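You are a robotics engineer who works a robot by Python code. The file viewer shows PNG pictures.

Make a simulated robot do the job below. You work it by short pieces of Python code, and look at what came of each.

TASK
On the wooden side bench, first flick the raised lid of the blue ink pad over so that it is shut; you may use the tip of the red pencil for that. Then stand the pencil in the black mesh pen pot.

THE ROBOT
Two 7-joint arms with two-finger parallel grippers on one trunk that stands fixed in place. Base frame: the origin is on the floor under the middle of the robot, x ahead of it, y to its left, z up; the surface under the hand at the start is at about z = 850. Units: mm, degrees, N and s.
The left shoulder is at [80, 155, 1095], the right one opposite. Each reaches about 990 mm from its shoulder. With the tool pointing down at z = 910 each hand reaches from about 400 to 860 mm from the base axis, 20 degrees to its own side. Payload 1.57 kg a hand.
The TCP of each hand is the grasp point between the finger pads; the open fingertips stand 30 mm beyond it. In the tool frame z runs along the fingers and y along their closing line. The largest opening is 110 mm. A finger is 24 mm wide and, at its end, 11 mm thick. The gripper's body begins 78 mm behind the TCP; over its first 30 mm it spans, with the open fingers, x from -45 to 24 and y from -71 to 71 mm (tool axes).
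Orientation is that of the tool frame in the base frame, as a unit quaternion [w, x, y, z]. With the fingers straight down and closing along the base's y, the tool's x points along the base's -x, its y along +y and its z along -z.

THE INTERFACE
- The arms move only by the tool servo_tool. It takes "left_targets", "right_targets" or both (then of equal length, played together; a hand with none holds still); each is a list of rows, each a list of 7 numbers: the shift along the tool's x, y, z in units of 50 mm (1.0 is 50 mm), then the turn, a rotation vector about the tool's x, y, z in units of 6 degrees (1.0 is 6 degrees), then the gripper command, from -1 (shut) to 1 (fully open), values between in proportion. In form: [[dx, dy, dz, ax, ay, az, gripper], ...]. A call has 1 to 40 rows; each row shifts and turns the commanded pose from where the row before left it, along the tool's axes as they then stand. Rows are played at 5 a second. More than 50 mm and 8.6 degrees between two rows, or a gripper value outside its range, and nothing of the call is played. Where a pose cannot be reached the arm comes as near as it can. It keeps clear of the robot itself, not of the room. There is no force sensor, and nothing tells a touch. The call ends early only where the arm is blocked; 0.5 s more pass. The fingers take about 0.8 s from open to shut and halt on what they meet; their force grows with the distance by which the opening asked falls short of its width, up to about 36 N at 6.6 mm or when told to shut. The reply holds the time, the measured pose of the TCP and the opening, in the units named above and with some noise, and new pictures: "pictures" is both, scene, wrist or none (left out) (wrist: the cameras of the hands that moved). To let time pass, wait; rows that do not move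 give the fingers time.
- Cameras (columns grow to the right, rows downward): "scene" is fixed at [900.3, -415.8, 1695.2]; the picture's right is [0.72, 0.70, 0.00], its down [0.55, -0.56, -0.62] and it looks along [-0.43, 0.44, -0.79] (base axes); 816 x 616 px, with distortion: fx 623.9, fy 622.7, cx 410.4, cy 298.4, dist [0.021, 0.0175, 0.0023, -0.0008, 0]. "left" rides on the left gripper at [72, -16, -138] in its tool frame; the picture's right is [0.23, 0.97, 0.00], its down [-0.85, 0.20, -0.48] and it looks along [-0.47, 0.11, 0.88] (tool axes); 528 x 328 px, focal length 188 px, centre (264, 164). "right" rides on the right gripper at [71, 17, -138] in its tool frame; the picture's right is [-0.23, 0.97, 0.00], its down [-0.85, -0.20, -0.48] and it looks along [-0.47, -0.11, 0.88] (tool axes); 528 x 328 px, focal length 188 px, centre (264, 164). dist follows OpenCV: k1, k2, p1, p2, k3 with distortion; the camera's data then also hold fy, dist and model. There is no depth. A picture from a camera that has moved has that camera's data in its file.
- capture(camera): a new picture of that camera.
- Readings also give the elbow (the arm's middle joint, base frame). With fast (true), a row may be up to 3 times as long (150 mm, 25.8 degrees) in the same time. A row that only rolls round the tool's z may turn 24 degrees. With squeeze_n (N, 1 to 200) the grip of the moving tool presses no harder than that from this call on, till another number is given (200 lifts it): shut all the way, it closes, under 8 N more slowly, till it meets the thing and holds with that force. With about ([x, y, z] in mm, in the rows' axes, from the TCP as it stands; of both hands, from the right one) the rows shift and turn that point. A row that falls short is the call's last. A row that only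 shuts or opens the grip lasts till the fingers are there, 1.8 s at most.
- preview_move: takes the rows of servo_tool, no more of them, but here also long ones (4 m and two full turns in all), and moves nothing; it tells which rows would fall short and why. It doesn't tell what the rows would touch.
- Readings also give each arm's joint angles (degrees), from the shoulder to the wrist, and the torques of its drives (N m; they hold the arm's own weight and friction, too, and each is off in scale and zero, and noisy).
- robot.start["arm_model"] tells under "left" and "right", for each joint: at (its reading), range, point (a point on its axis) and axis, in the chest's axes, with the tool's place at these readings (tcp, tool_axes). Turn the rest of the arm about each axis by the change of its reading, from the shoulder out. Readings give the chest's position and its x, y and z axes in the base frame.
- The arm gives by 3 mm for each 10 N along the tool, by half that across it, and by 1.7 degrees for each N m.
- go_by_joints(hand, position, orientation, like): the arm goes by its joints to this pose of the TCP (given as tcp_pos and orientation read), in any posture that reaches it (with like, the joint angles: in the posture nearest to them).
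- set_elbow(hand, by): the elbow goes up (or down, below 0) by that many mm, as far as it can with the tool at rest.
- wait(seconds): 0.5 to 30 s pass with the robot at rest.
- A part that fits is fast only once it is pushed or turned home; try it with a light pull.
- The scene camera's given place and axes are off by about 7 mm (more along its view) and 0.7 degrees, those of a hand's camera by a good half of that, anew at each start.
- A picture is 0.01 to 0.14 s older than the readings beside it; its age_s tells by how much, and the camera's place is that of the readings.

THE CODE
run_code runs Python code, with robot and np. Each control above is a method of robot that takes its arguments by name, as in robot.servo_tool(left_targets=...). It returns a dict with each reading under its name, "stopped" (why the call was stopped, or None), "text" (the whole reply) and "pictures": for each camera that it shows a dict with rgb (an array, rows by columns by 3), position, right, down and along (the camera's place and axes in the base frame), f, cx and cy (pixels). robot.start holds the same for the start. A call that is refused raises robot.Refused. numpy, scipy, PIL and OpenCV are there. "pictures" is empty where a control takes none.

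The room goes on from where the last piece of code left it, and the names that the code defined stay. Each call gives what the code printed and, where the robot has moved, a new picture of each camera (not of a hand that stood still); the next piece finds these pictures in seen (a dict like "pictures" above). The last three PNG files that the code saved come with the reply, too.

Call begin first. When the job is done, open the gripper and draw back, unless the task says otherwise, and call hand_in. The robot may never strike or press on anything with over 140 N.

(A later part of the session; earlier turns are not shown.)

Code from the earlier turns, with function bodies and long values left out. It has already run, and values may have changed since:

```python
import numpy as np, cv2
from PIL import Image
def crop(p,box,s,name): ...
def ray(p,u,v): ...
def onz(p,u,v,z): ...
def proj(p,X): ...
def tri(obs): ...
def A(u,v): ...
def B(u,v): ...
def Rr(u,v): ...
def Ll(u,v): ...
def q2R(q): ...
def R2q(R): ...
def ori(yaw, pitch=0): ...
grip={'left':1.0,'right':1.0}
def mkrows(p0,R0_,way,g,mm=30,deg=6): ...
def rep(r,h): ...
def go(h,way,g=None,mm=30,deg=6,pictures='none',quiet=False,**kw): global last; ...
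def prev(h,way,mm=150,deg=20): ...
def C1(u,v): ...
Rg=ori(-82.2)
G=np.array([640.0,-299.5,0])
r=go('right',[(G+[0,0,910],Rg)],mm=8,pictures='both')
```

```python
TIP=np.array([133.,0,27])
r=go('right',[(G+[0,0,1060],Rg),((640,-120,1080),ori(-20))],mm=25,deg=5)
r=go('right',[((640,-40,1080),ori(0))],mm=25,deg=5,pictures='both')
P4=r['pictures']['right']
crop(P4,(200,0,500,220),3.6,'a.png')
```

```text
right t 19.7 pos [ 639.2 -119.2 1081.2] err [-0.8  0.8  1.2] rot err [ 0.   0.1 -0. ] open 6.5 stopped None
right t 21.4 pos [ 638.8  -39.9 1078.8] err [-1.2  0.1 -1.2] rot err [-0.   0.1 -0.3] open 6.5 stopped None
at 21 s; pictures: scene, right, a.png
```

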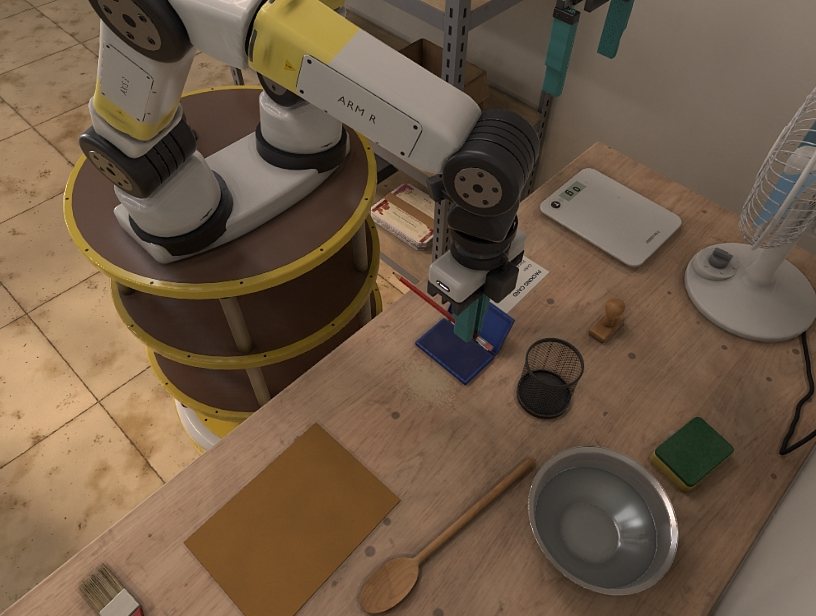

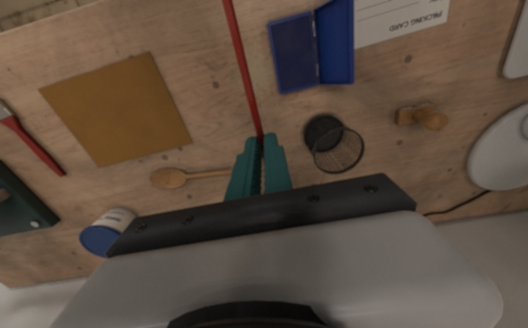

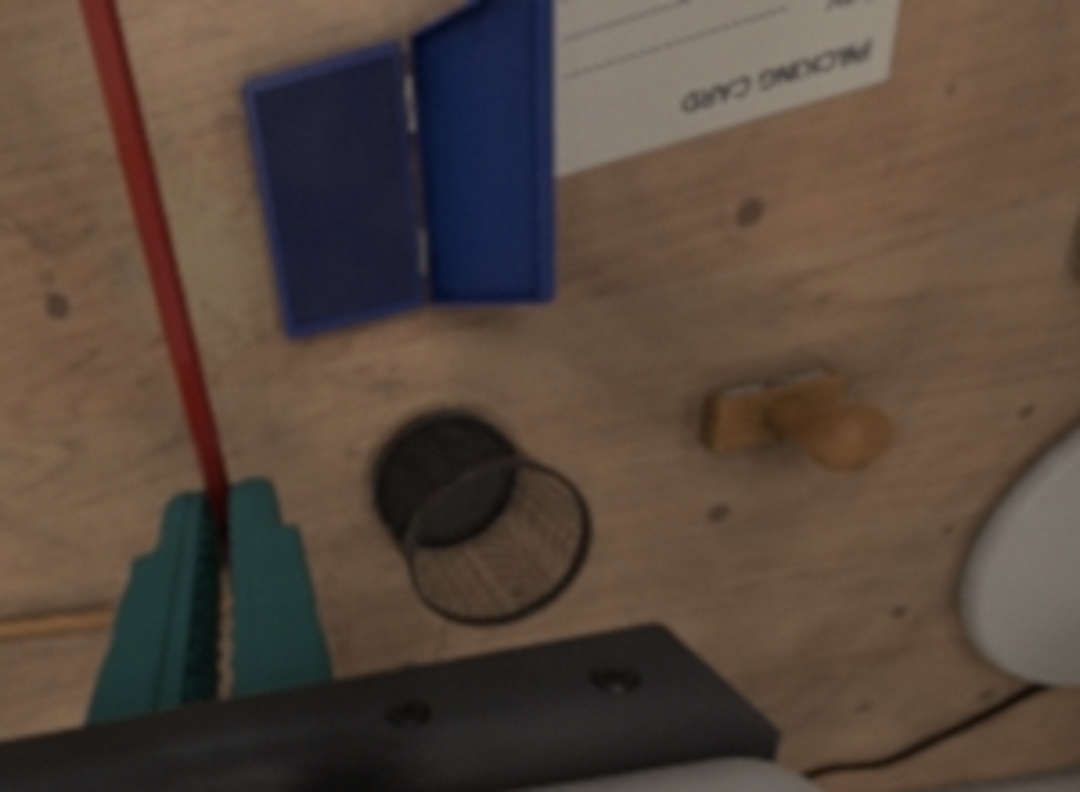

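```python
r=go('right',[((600,70,1070),ori(0))],mm=25,deg=5,pictures='both')
P5=r['pictures']['right']
crop(P5,(130,0,430,220),3.6,'a.png')
print(r['right_elbow'],r['right_joint angles'])
```

```text
right t 22.8 pos [ 600.3   70.6 1067.6] err [ 0.3  0.6 -2.4] rot err [-0.1  0.1 -0.3] open 6.5 stopped None
[311.1, -107.7, 1414.2] [-22.0, 33.7, 6.9, 83.9, -12.9, 67.4, 33.6]
at 23 s; pictures: scene, right, a.png
```

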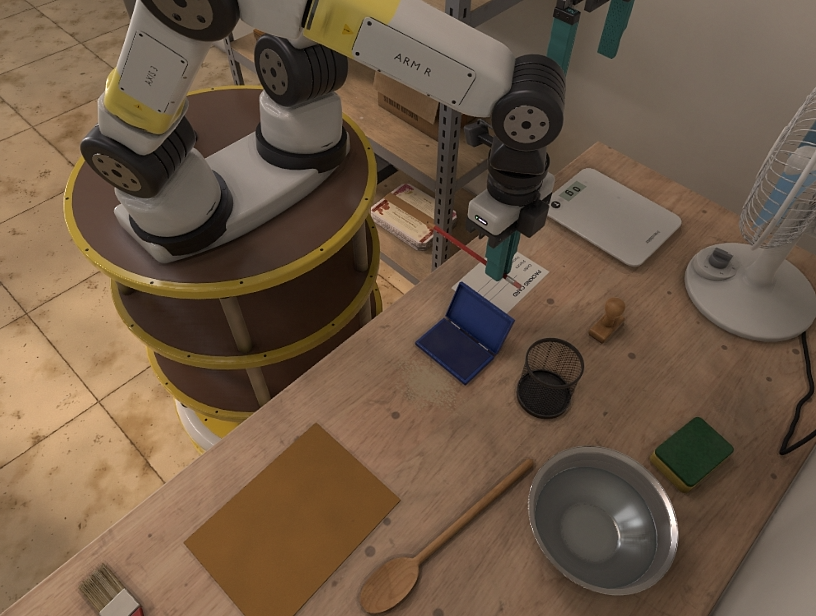

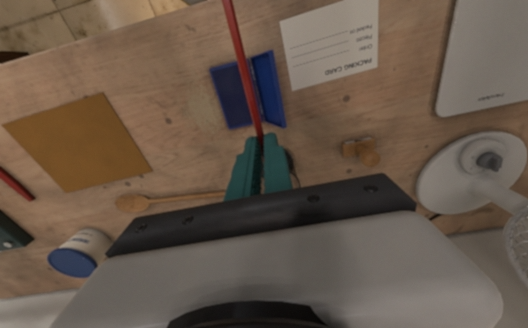

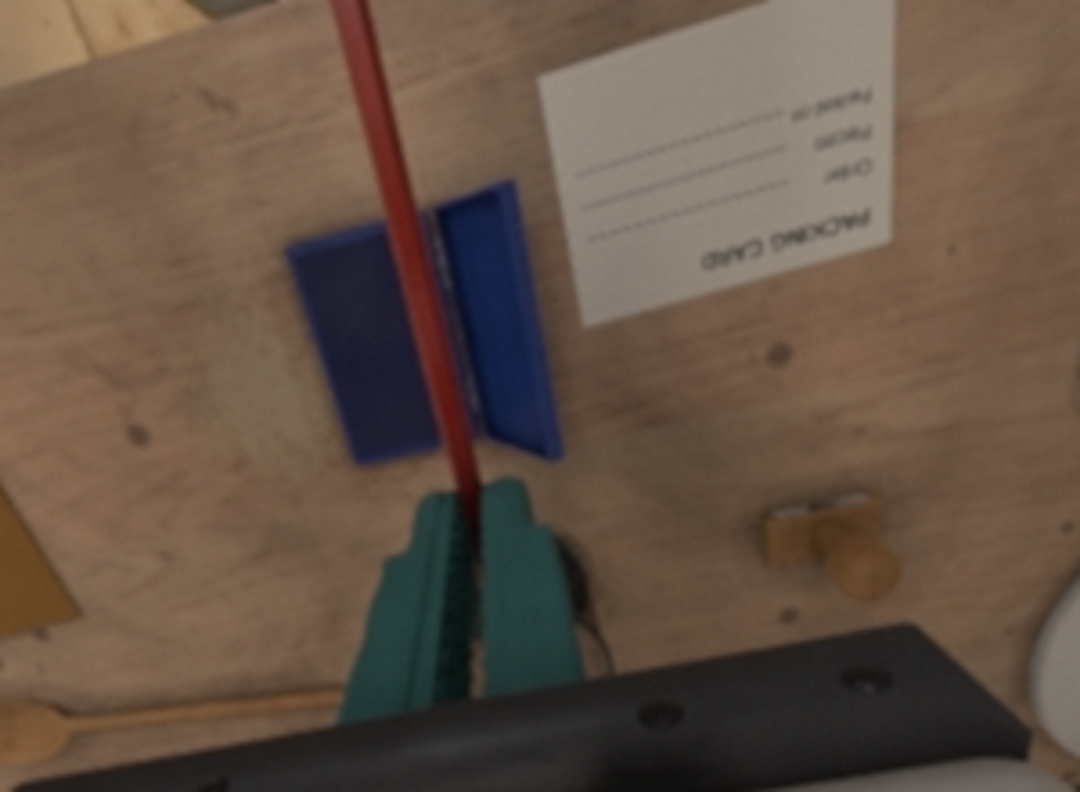

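```python
def C4(u,v): return (200+u/3.6-0.5,v/3.6-0.5)
def C5(u,v): return (130+u/3.6-0.5,v/3.6-0.5)
for n,a,b in [('lid far',C4(553,301),C5(563,459)),('FL',C4(245,83),C5(287,248)),('FR',C4(289,338),C5(358,465)),('knot',C4(749,211),C5(778,354)),('knot',C4(57,305),C5(138,435)),('card',C4(889,78),C5(891,241)),('hinge near',C4(406,40),C5(428,210)),('hinge far',C4(428,303),C5(480,436))]:
    print(n,tri([(P4,*a),(P5,*b)]))
print('lid near',onz(P5,*C5(514,180),918))
print('pot bottom',onz(P4,*C4(445,480),855))
for z in (940,950,960): print('pot top',onz(P4,*C4(498,540),z), np.linalg.norm(onz(P4,*C4(408,555),z)-onz(P4,*C4(590,525),z)))
def tcp_for(tip,R): return np.array(tip,float)-R.apply(TIP)
Rf=ori(10,60)
prev('right',[(tcp_for((560,125,1000),Rf),Rf),(tcp_for((560,125,900),Rf),Rf),(tcp_for((560,40,915),Rf),Rf),(tcp_for((560,15,870),Rf),Rf)])
print(tcp_for((560,125,900),Rf))
```

```text
lid far (array([624.5, 101.4, 917.1]), [np.float64(0.03106519984813816), np.float64(0.03106519984839676)])
FL (array([516.1,  -2.4, 856.3]), [np.float64(0.3466304092071037), np.float64(0.3466304092070807)])
FR (array([622.7,  -3.7, 855.9]), [np.float64(0.1921493517151819), np.float64(0.19214935171522118)])
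knot (array([618.5, 220.4, 849.1]), [np.float64(0.06809616029574717), np.float64(0.068096160295589)])
knot (array([ 581. , -113.4,  851.8]), [np.float64(0.43159434524571094), np.float64(0.43159434524595813)])
card (array([578.9, 273.4, 849.8]), [np.float64(0.03717263861094045), np.float64(0.03717263861090302)])
hinge near (array([517.3,  65.9, 859.6]), [np.float64(1.0202647467285928), np.float64(1.0202647467285537)])
hinge far (array([621.2,  64.4, 862.6]), [np.float64(0.5398943022948176), np.float64(0.5398943022950041)])
lid near [516.3 102.7 918. ]
pot bottom [717.  67. 855.]
pot top [715.7  67.  940. ] 80.2820543011063
pot top [710.4  63.9 950. ] 77.38169106768484
pot top [705.   60.7 960. ] 74.48132783426335
7 every row is in reach
[ 602.5  132.5 1028.7]
at 23 s; pictures: scene
```

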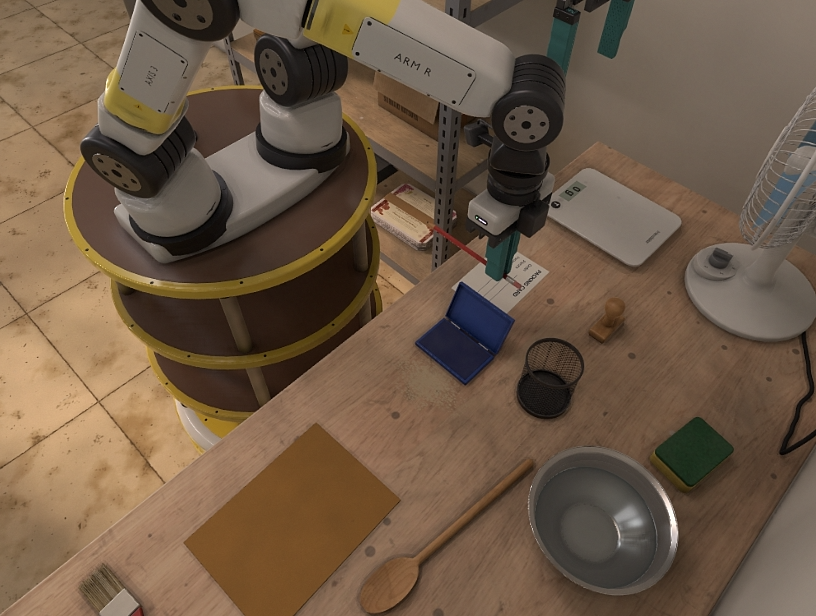

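```python
Rf=ori(25,60)
way=[((620,90,1120),ori(10,20)),(tcp_for((569,125,990),Rf),Rf)]
prev('right',way+[(tcp_for((569,125,905),Rf),Rf),(tcp_for((569,40,915),Rf),Rf),(tcp_for((569,10,868),Rf),Rf)])
r=go('right',way,mm=20,deg=4,pictures='both')
print(r['right_elbow'],r['right_joint angles'])
def tipnow(r): return np.array(r['right_tcp_pos'])+q2R(r['right_orientation']).apply(TIP)
print(tipnow(r),proj(r['pictures']['scene'],tipnow(r)))
crop(r['pictures']['scene'],(390,170,640,440),4,'a.png')
Lp=robot.capture(camera='left')['pictures']['left'];crop(Lp,(60,0,360,200),3.6,'b.png')
print(proj(Lp,tipnow(r)))
```

```text
8 every row is in reach
right t 26.9 pos [ 606.5  143.7 1117.8] err [-1.6  0.5 -0.9] rot err [-0.2 -0.3  0.2] open 6.5 stopped None
[113.8, 61.4, 1421.7] [-90.8, 41.0, -73.9, 123.9, -45.3, -26.8, 66.8]
[568.2 124.9 989. ] [[502.7 265.3]]
[[198.4  95.7]]
at 27 s; pictures: scene, right, a.png, b.png
```

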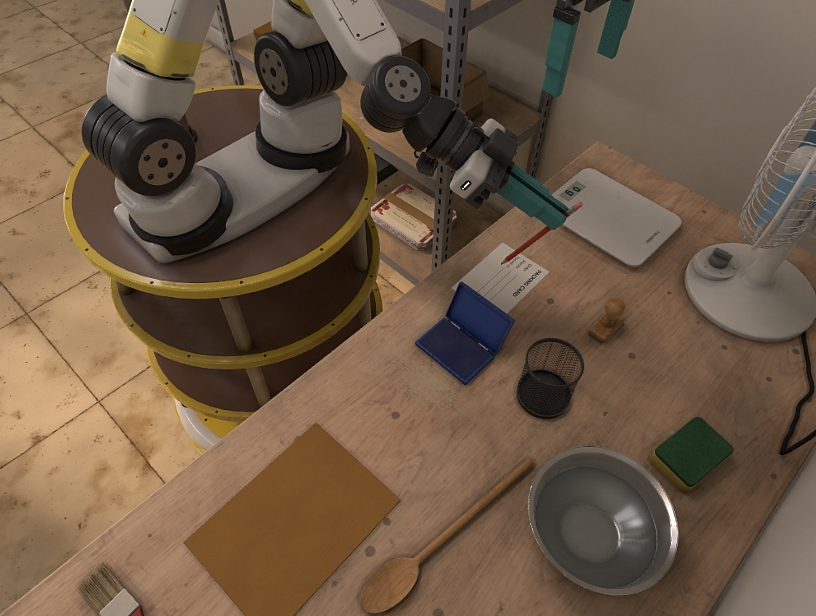

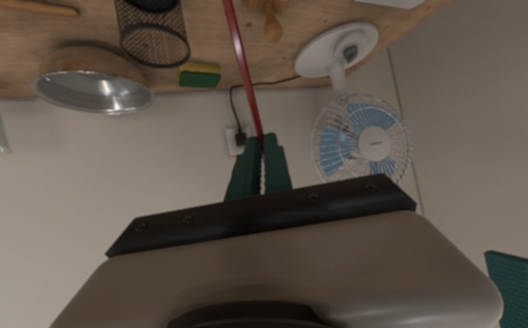

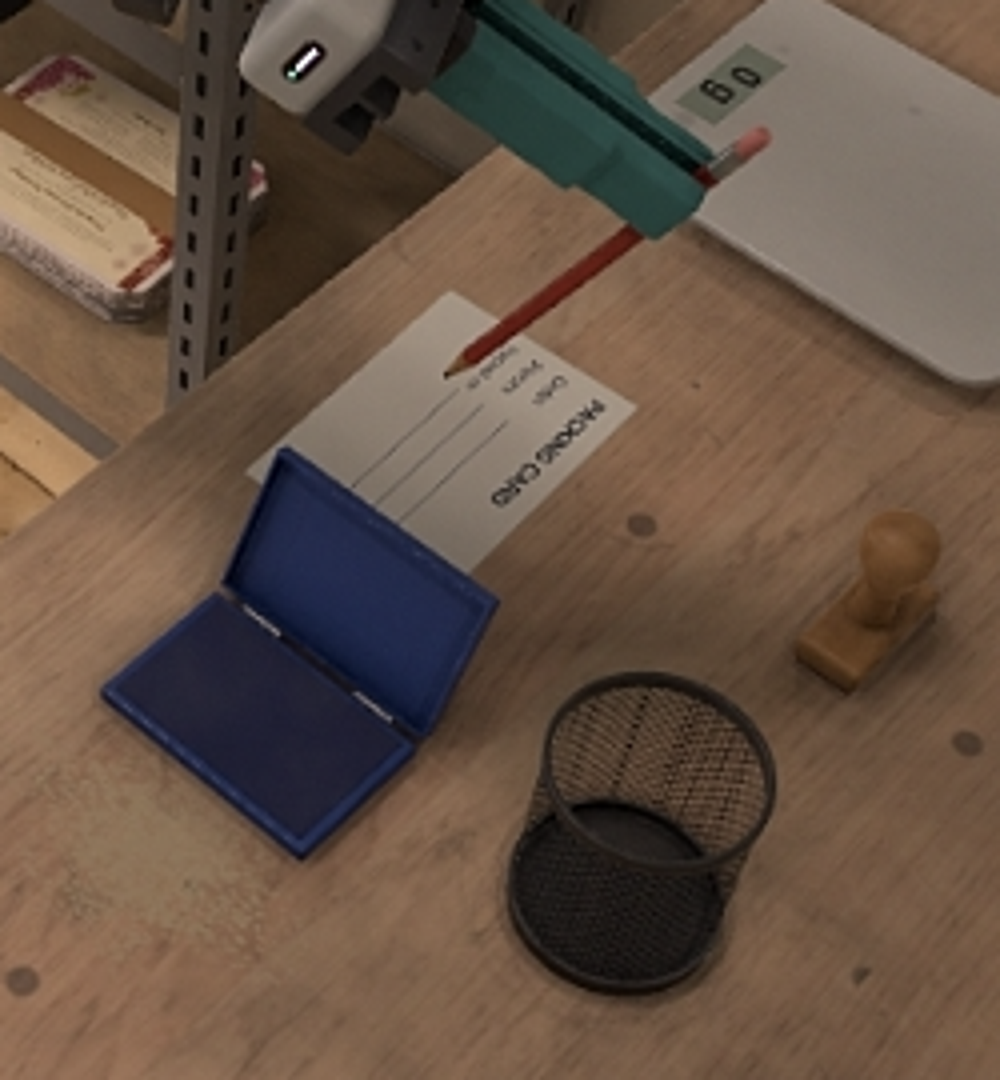

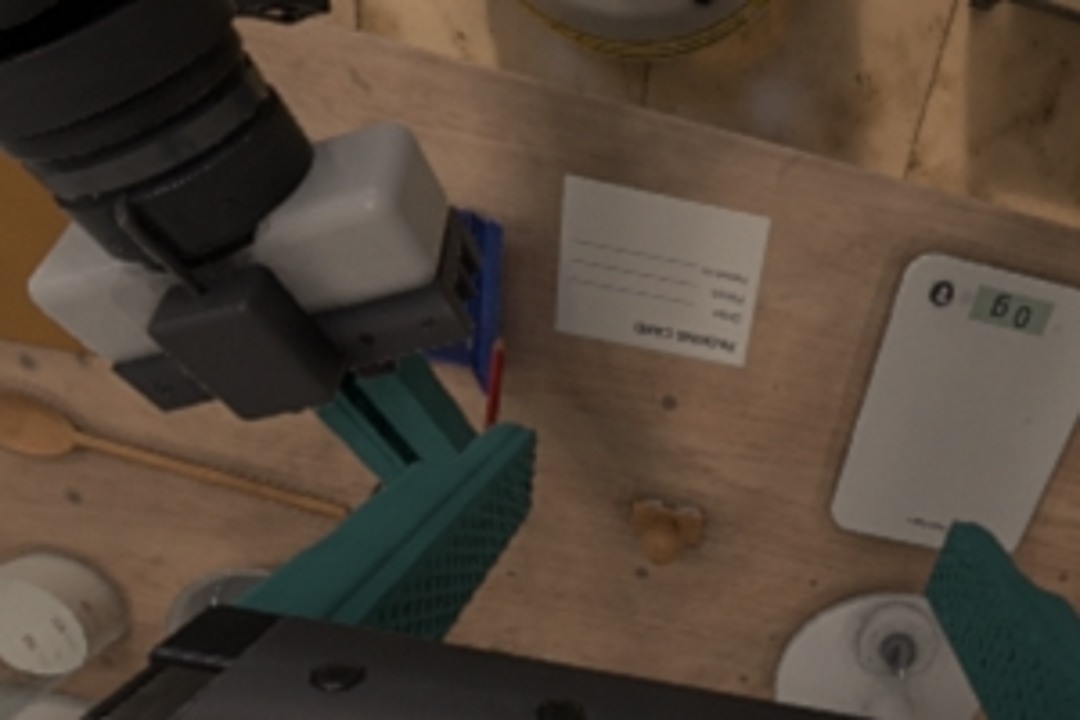

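```python
r=go('right',[(tcp_for((569,122,930),Rf),Rf)],mm=15)
r=go('right',[(tcp_for((569,116,907),Rf),Rf)],mm=8,pictures='both')
print(r['right_elbow'],r['right_joint angles'])
print(tipnow(r),proj(r['pictures']['scene'],tipnow(r)))
crop(r['pictures']['scene'],(390,220,620,420),4,'a.png')
Lp=robot.capture(camera='left')['pictures']['left'];crop(Lp,(130,30,290,150),6,'b.png')
```

```text
right t 28.8 pos [ 607.2  141.1 1058.8] err [-0.9  0.9  0.1] rot err [-0.2 -0.3  0.2] open 6.5 stopped None
right t 29.7 pos [ 608.1  135.  1035.5] err [ 0.   0.8 -0.2] rot err [-0.2 -0.3  0.2] open 6.5 stopped None
[162.6, 85.2, 1396.3] [-80.7, 45.8, -61.6, 128.5, -24.8, -35.7, 47.9]
[569.8 116.2 906.7] [[494.1 302.7]]
at 30 s; pictures: scene, right, a.png, b.png
```

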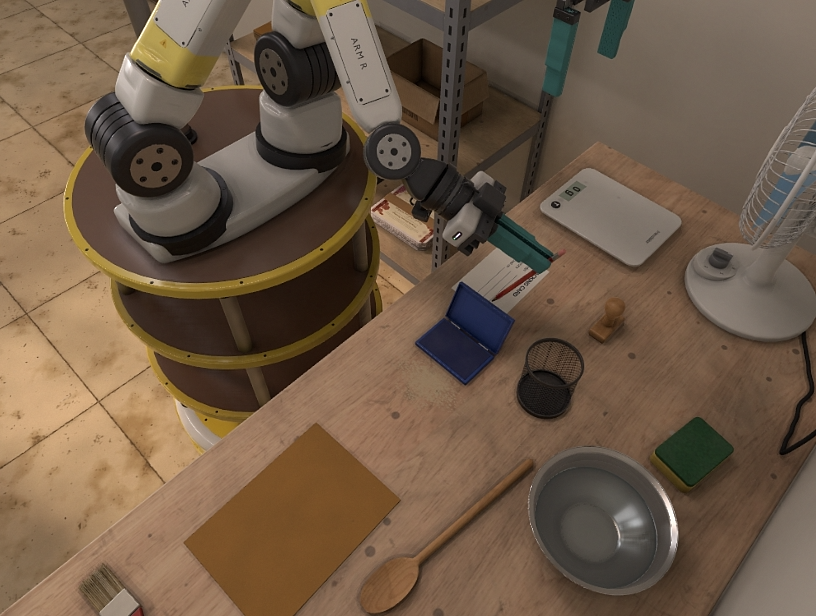

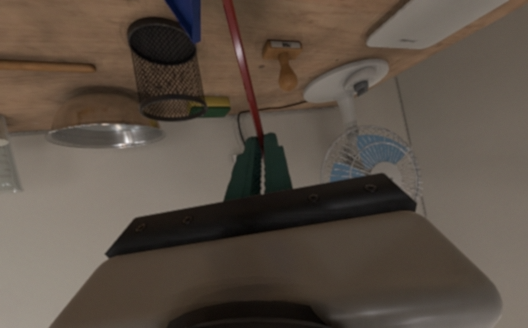

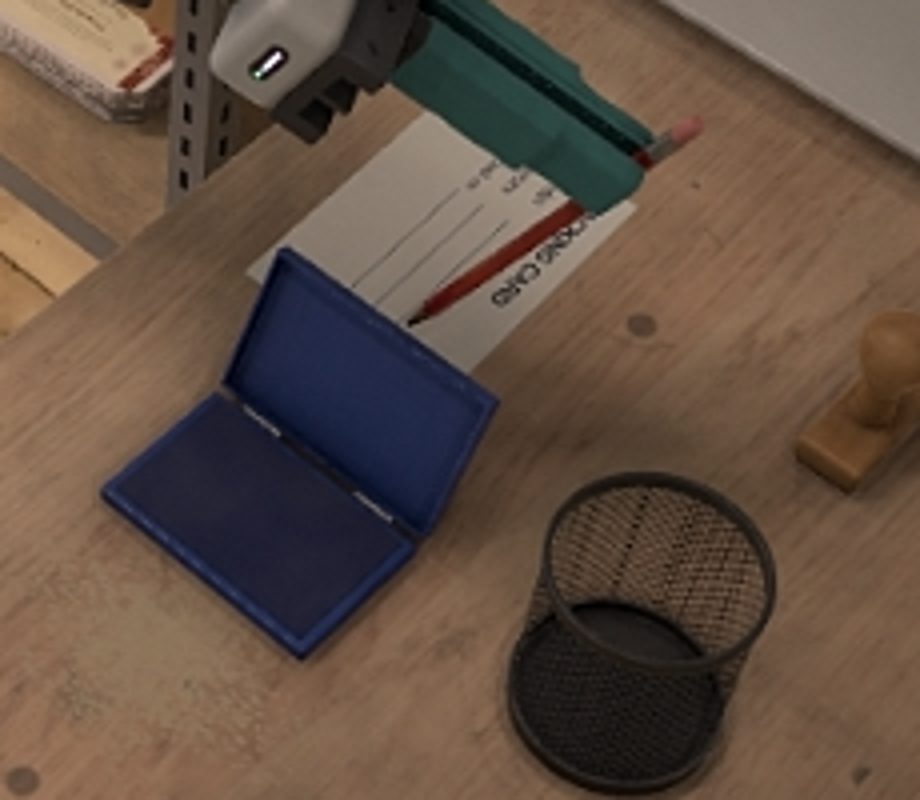

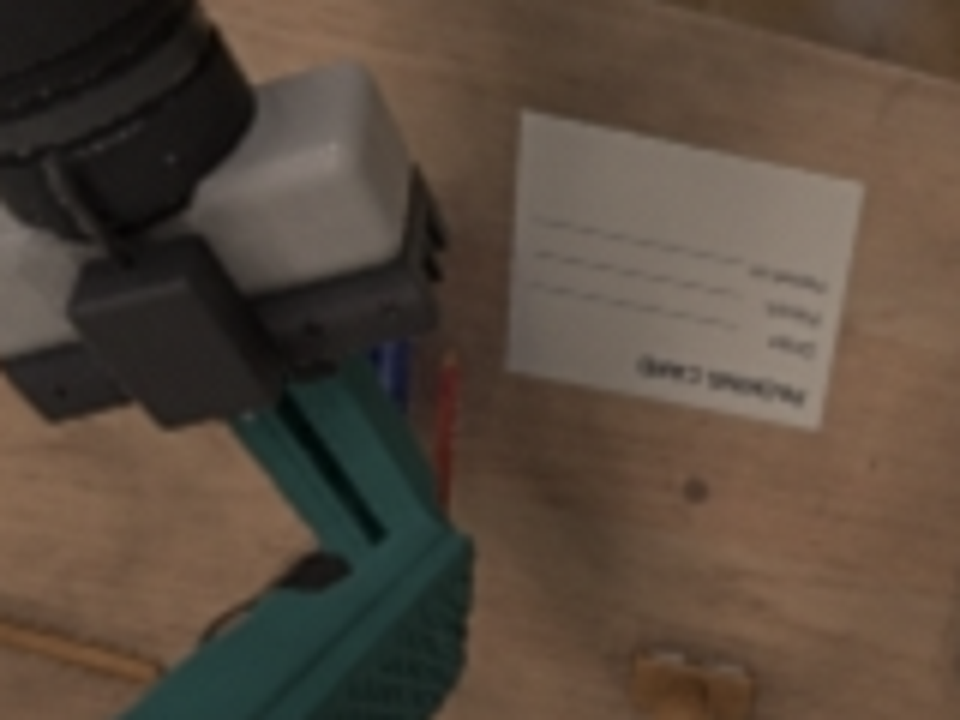

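```python
r=go('right',[(tcp_for((569,102,907),Rf),Rf),(tcp_for((569,88,912),Rf),Rf)],mm=6,pictures='both')
print(tipnow(r))
crop(r['pictures']['scene'],(390,220,620,420),4,'a.png')
```

```text
right t 31.3 pos [ 607.8  108.1 1040.4] err [-0.3  1.9 -0.3] rot err [-0.2 -0.3  0.2] open 6.5 stopped None
[569.5  89.3 911.6]
at 31 s; pictures: scene, right, a.png
```

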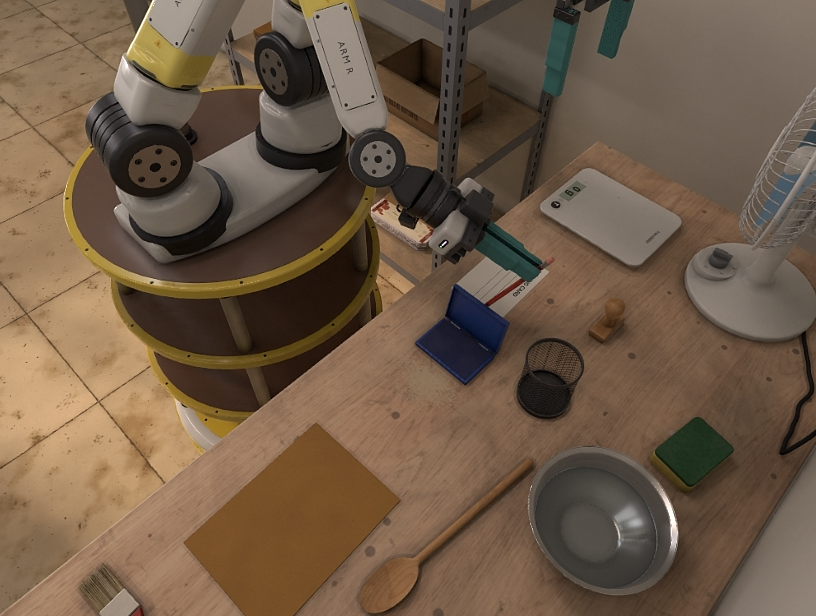

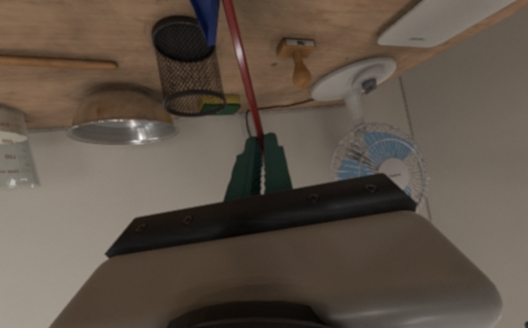

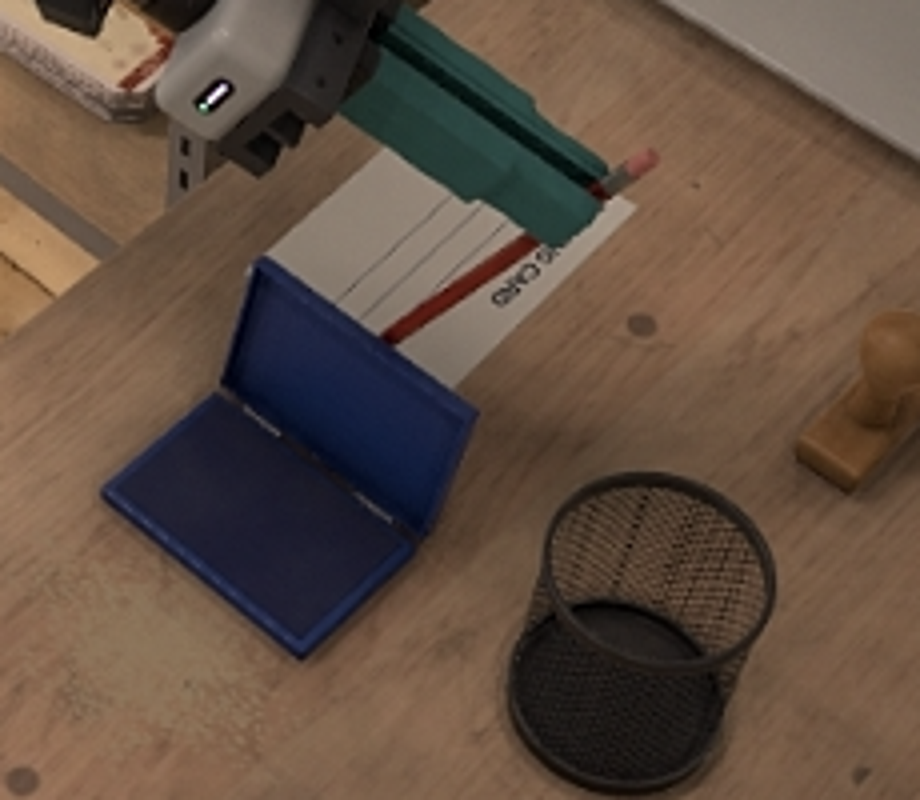

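```python
r=go('right',[(tcp_for(t,Rf),Rf) for t in [(569,75,918),(569,58,920),(569,40,917)]],mm=20,pictures='none')
r=robot.wait(seconds=1.0)
print(tipnow(r))
sp=robot.capture(camera='scene')['pictures']['scene']
crop(sp,(390,220,620,420),4,'a.png')
```

```text
right t 32.4 pos [ 607.3   59.7 1047.6] err [-0.8  1.5  1.9] rot err [-0.2 -0.3  0.2] open 6.5 stopped None
[569.2  41.  918.8]
at 33 s; pictures: scene, right, a.png
```

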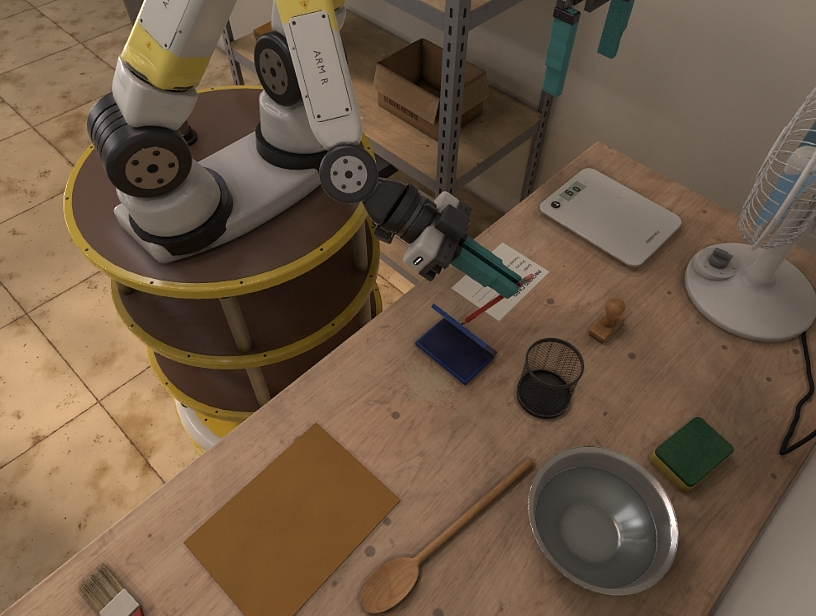

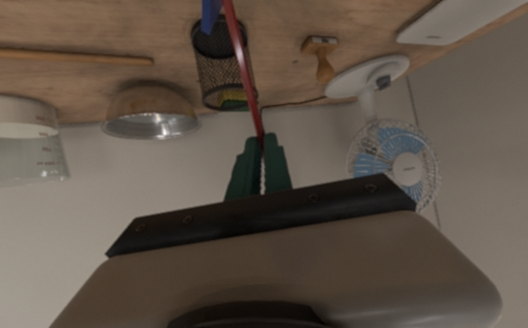

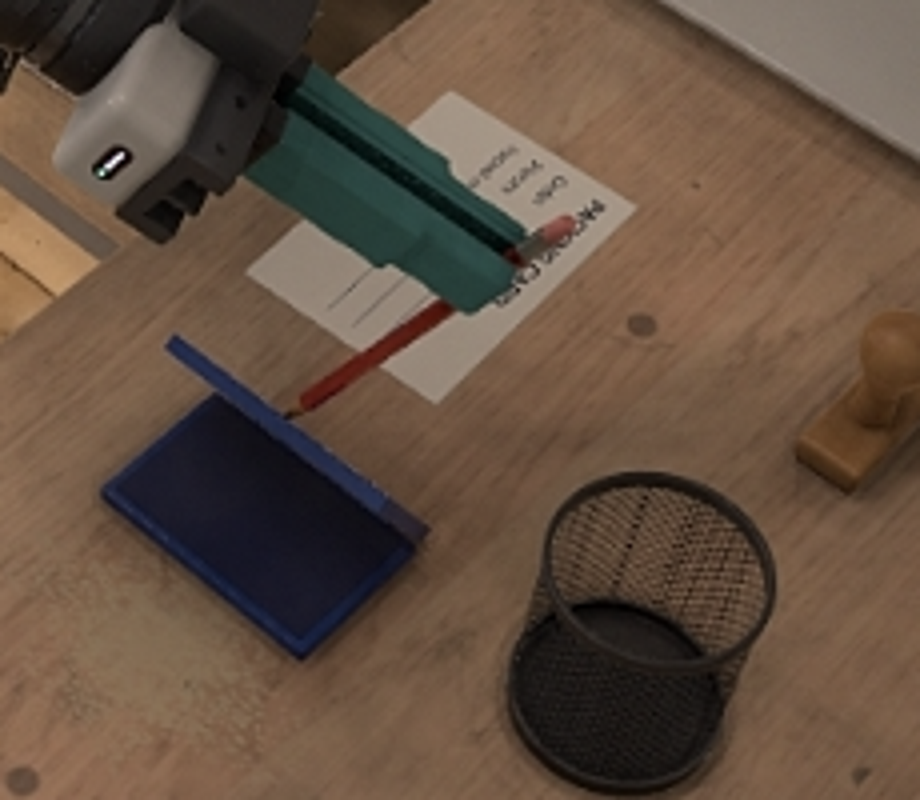

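```python
def arc(a,rad=58): return (569,65-rad*np.cos(np.radians(a)),861+rad*np.sin(np.radians(a)))
way=[(tcp_for(arc(a,rad),Rf),Rf) for a,rad in [(58,60),(48,59),(38,58),(28,58)]]
prev('right',way+[(tcp_for(arc(4),Rf),Rf)])
r=go('right',way,mm=12,pictures='none')
r=robot.wait(seconds=0.5)
print(tipnow(r),r['right_joint angles'])
sp=robot.capture(camera='scene')['pictures']['scene']
crop(sp,(390,270,560,420),6,'a.png')
```

```text
5 every row is in reach
right t 34.7 pos [ 606.5   31.7 1015.3] err [-1.6 -0.3 -1.6] rot err [-0.2 -0.3  0.2] open 6.5 stopped None
[568.6  13.1 886.7] [-69.3, 43.4, -63.4, 136.4, -31.9, -49.5, 42.6]
at 35 s; pictures: scene, right, a.png
```

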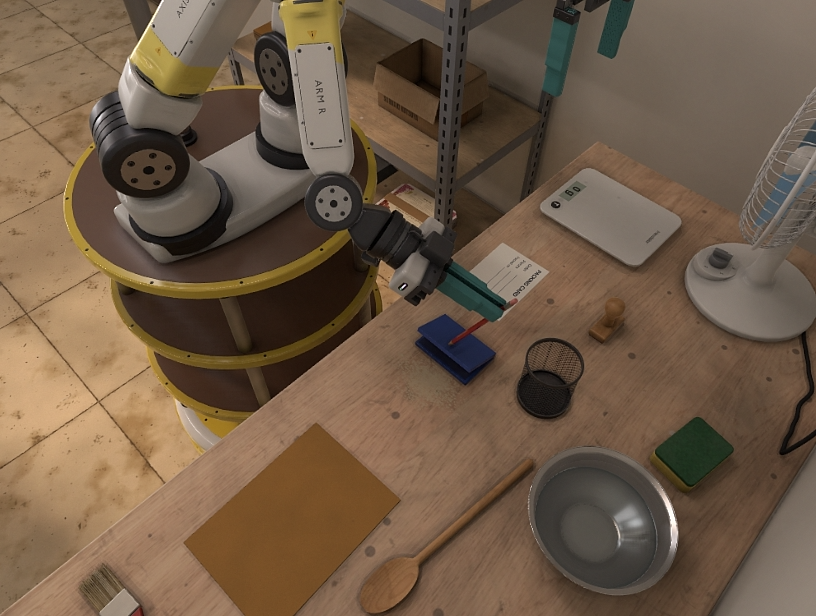

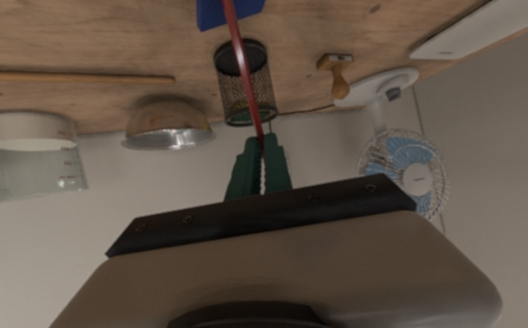

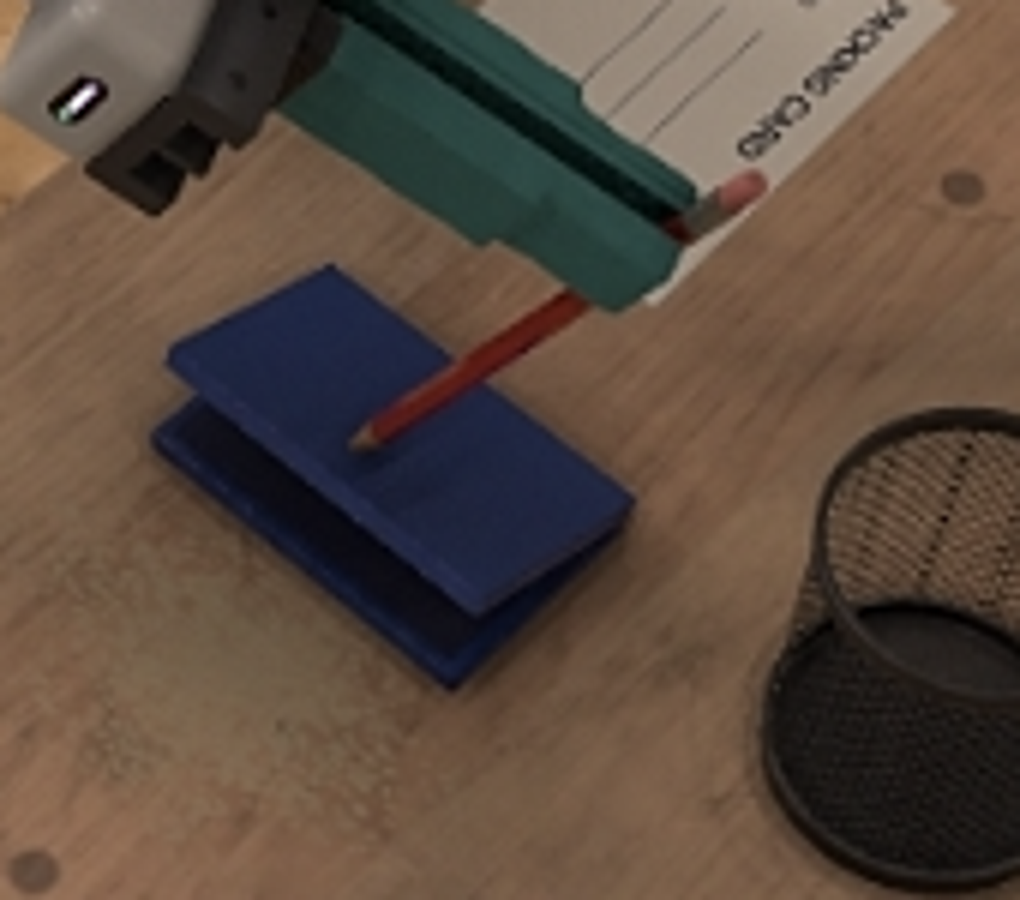

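```python
r=go('right',[(tcp_for(t,Rf),Rf) for t in [(569,10.5,879),(569,9,871)]],mm=5,pictures='none')
print(tipnow(r),r['right_joint torques'])
sp=robot.capture(camera='scene')['pictures']['scene']
crop(sp,(400,300,520,400),8,'a.png')
```

```text
right t 36.3 pos [608.1  27.2 999.6] err [ 0.  -0.  -0.1] rot err [-0.2 -0.3  0.2] open 6.5 stopped None
[569.8   8.4 870.8] [-2.02, -16.6, -7.33, -4.78, 0.61, -0.82, -0.02]
at 36 s; pictures: scene, right, a.png
```

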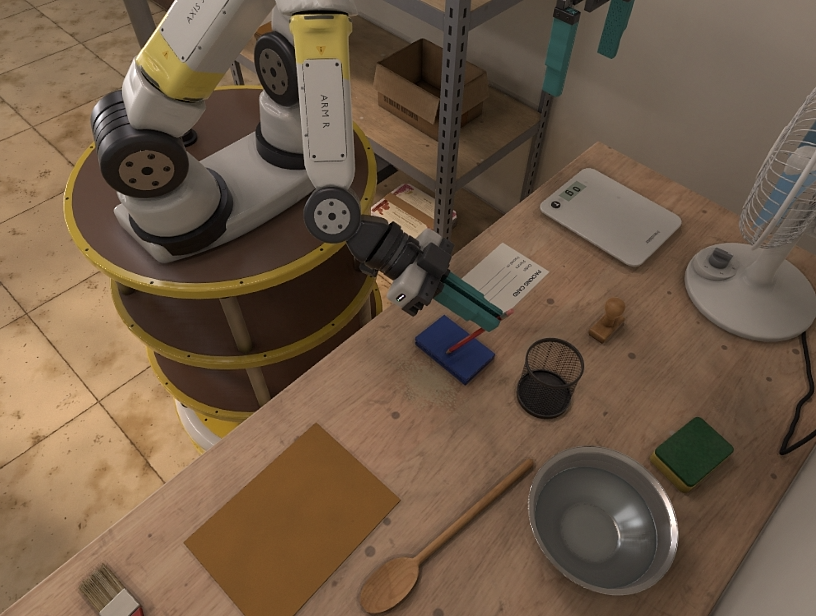

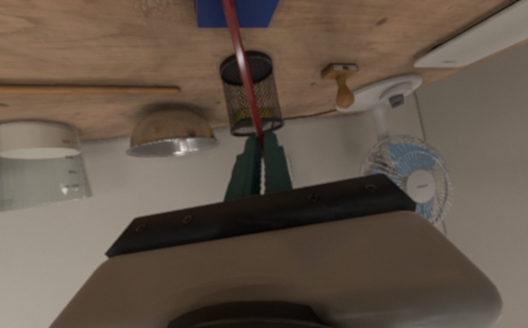

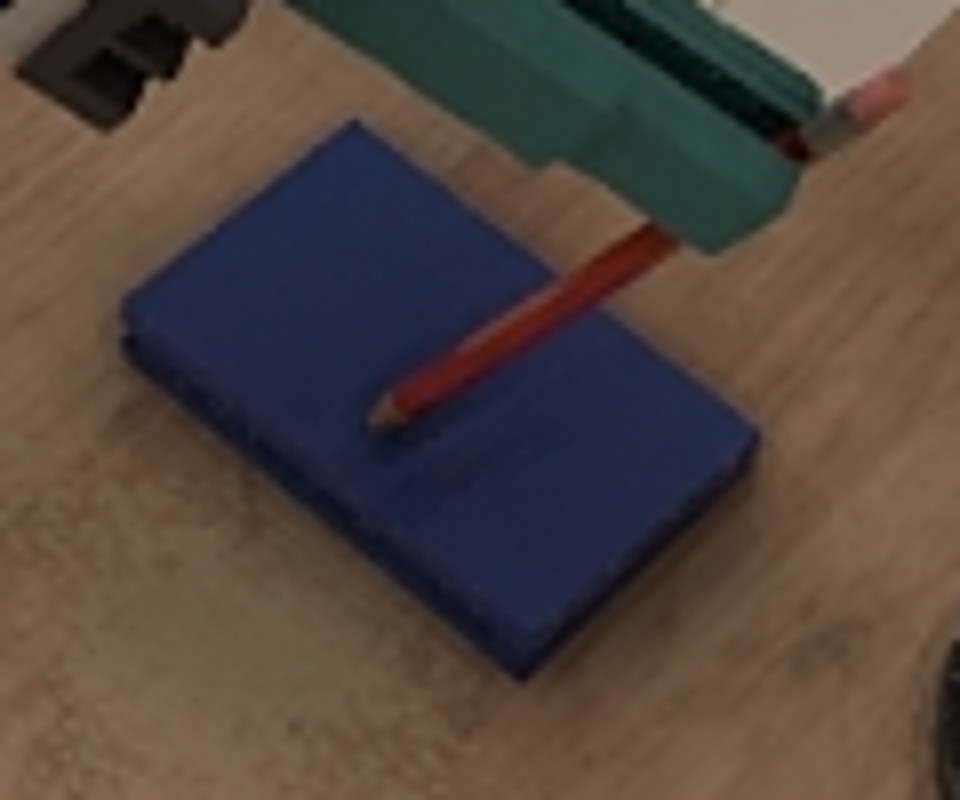

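```python
ims=[sp['rgb']]
for z in [869,867.5,866]:
    r=go('right',[(tcp_for((569,9,z),Rf),Rf)],pictures='scene')
    print(tipnow(r),r['right_joint torques'])
    ims.append(r['pictures']['scene']['rgb'])
def tile(ims,box,s,name,cols=2,gain=1.6):
    t=[np.clip(np.array(Image.fromarray(i).crop(box).resize(((box[2]-box[0])*s,(box[3]-box[1])*s),Image.BICUBIC))*gain,0,255).astype(np.uint8) for i in ims]
    while len(t)%cols: t.append(t[0]*0)
    Image.fromarray(np.vstack([np.hstack(t[i:i+cols]) for i in range(0,len(t),cols)])).save(name)
tile(ims,(408,308,503,390),7,'a.png')
```

```text
right t 36.8 pos [607.7  27.6 996.4] err [-0.4  0.4 -1.3] rot err [-0.2 -0.3  0.2] open 6.5 stopped None
[569.4   8.8 867.6] [-1.73, -16.54, -6.64, -4.51, 0.62, -0.8, -0.09]
right t 37.4 pos [607.8  27.5 995.4] err [-0.3  0.3 -0.8] rot err [-0.2 -0.3  0.2] open 6.5 stopped None
[569.5   8.7 866.6] [-1.76, -16.23, -6.6, -4.82, 0.51, -0.83, -0.04]
right t 37.8 pos [607.   28.  994.8] err [-1.1  0.8  0.1] rot err [-0.2 -0.3  0.2] open 6.5 stopped None
[568.7   9.2 866. ] [-1.37, -16.27, -5.71, -4.26, 0.25, -0.3, -0.05]
at 38 s; pictures: scene, right, a.png
```

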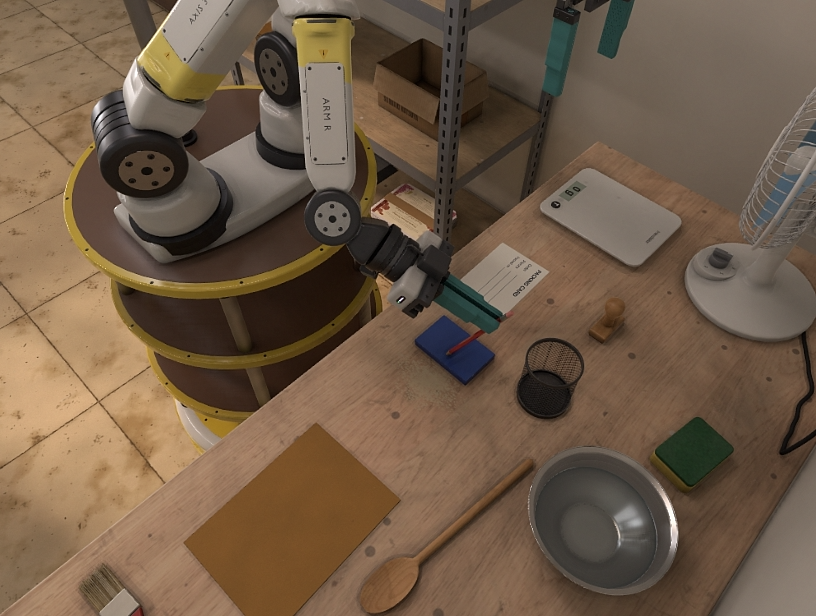

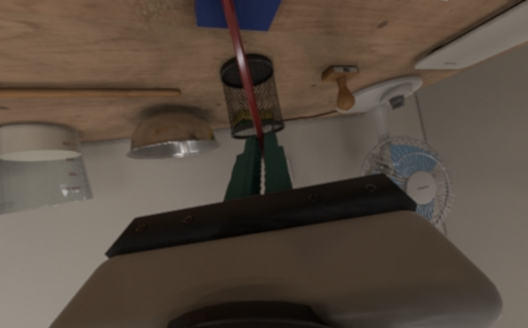

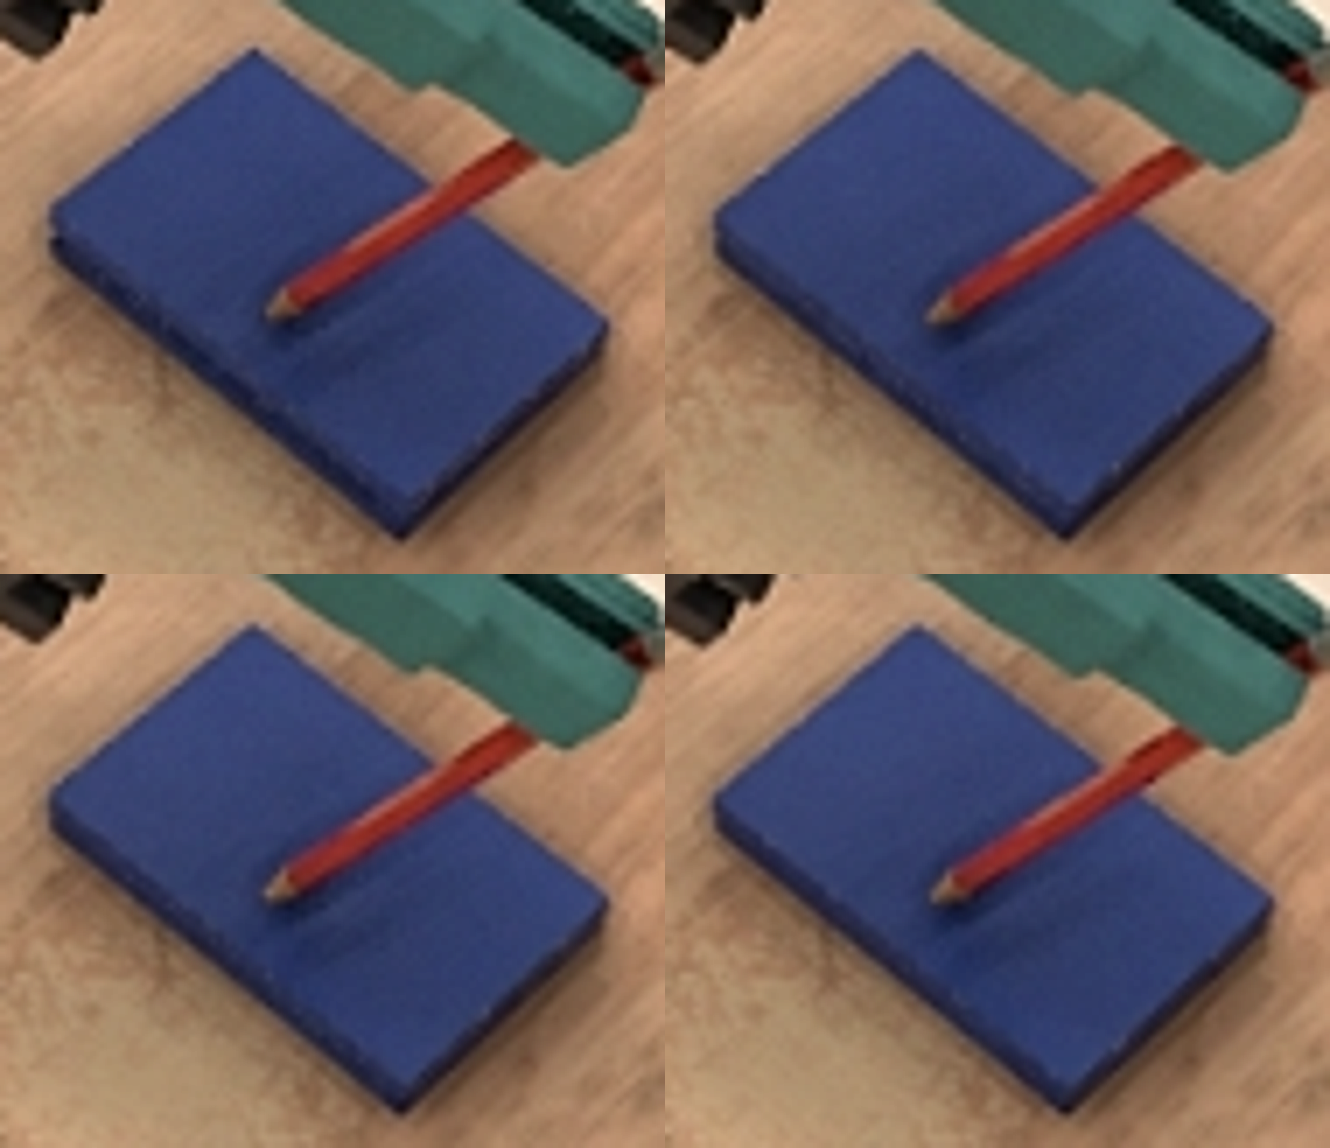

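```python
r=go('right',[(tcp_for((569,9,885),Rf),Rf)],mm=8)
r=go('right',[(tcp_for((575,15,985),Rf),Rf)],mm=20)
robot.wait(seconds=1.5)
sp=robot.capture(camera='scene')['pictures']['scene']
tile([ims[-1],sp['rgb']],(408,308,503,390),7,'a.png')
print(proj(sp,tipnow(r)))
crop(sp,(390,220,620,420),4,'b.png')
```

```text
right t 38.7 pos [ 607.4   27.6 1013.9] err [-0.7  0.4  0.2] rot err [-0.2 -0.3  0.2] open 6.5 stopped None
right t 40.4 pos [ 612.8   34.  1113.5] err [-1.3  0.8 -0.2] rot err [-0.2 -0.3  0.2] open 6.5 stopped None
[[457.3 311. ]]
at 42 s; pictures: scene, right, a.png, b.png
```

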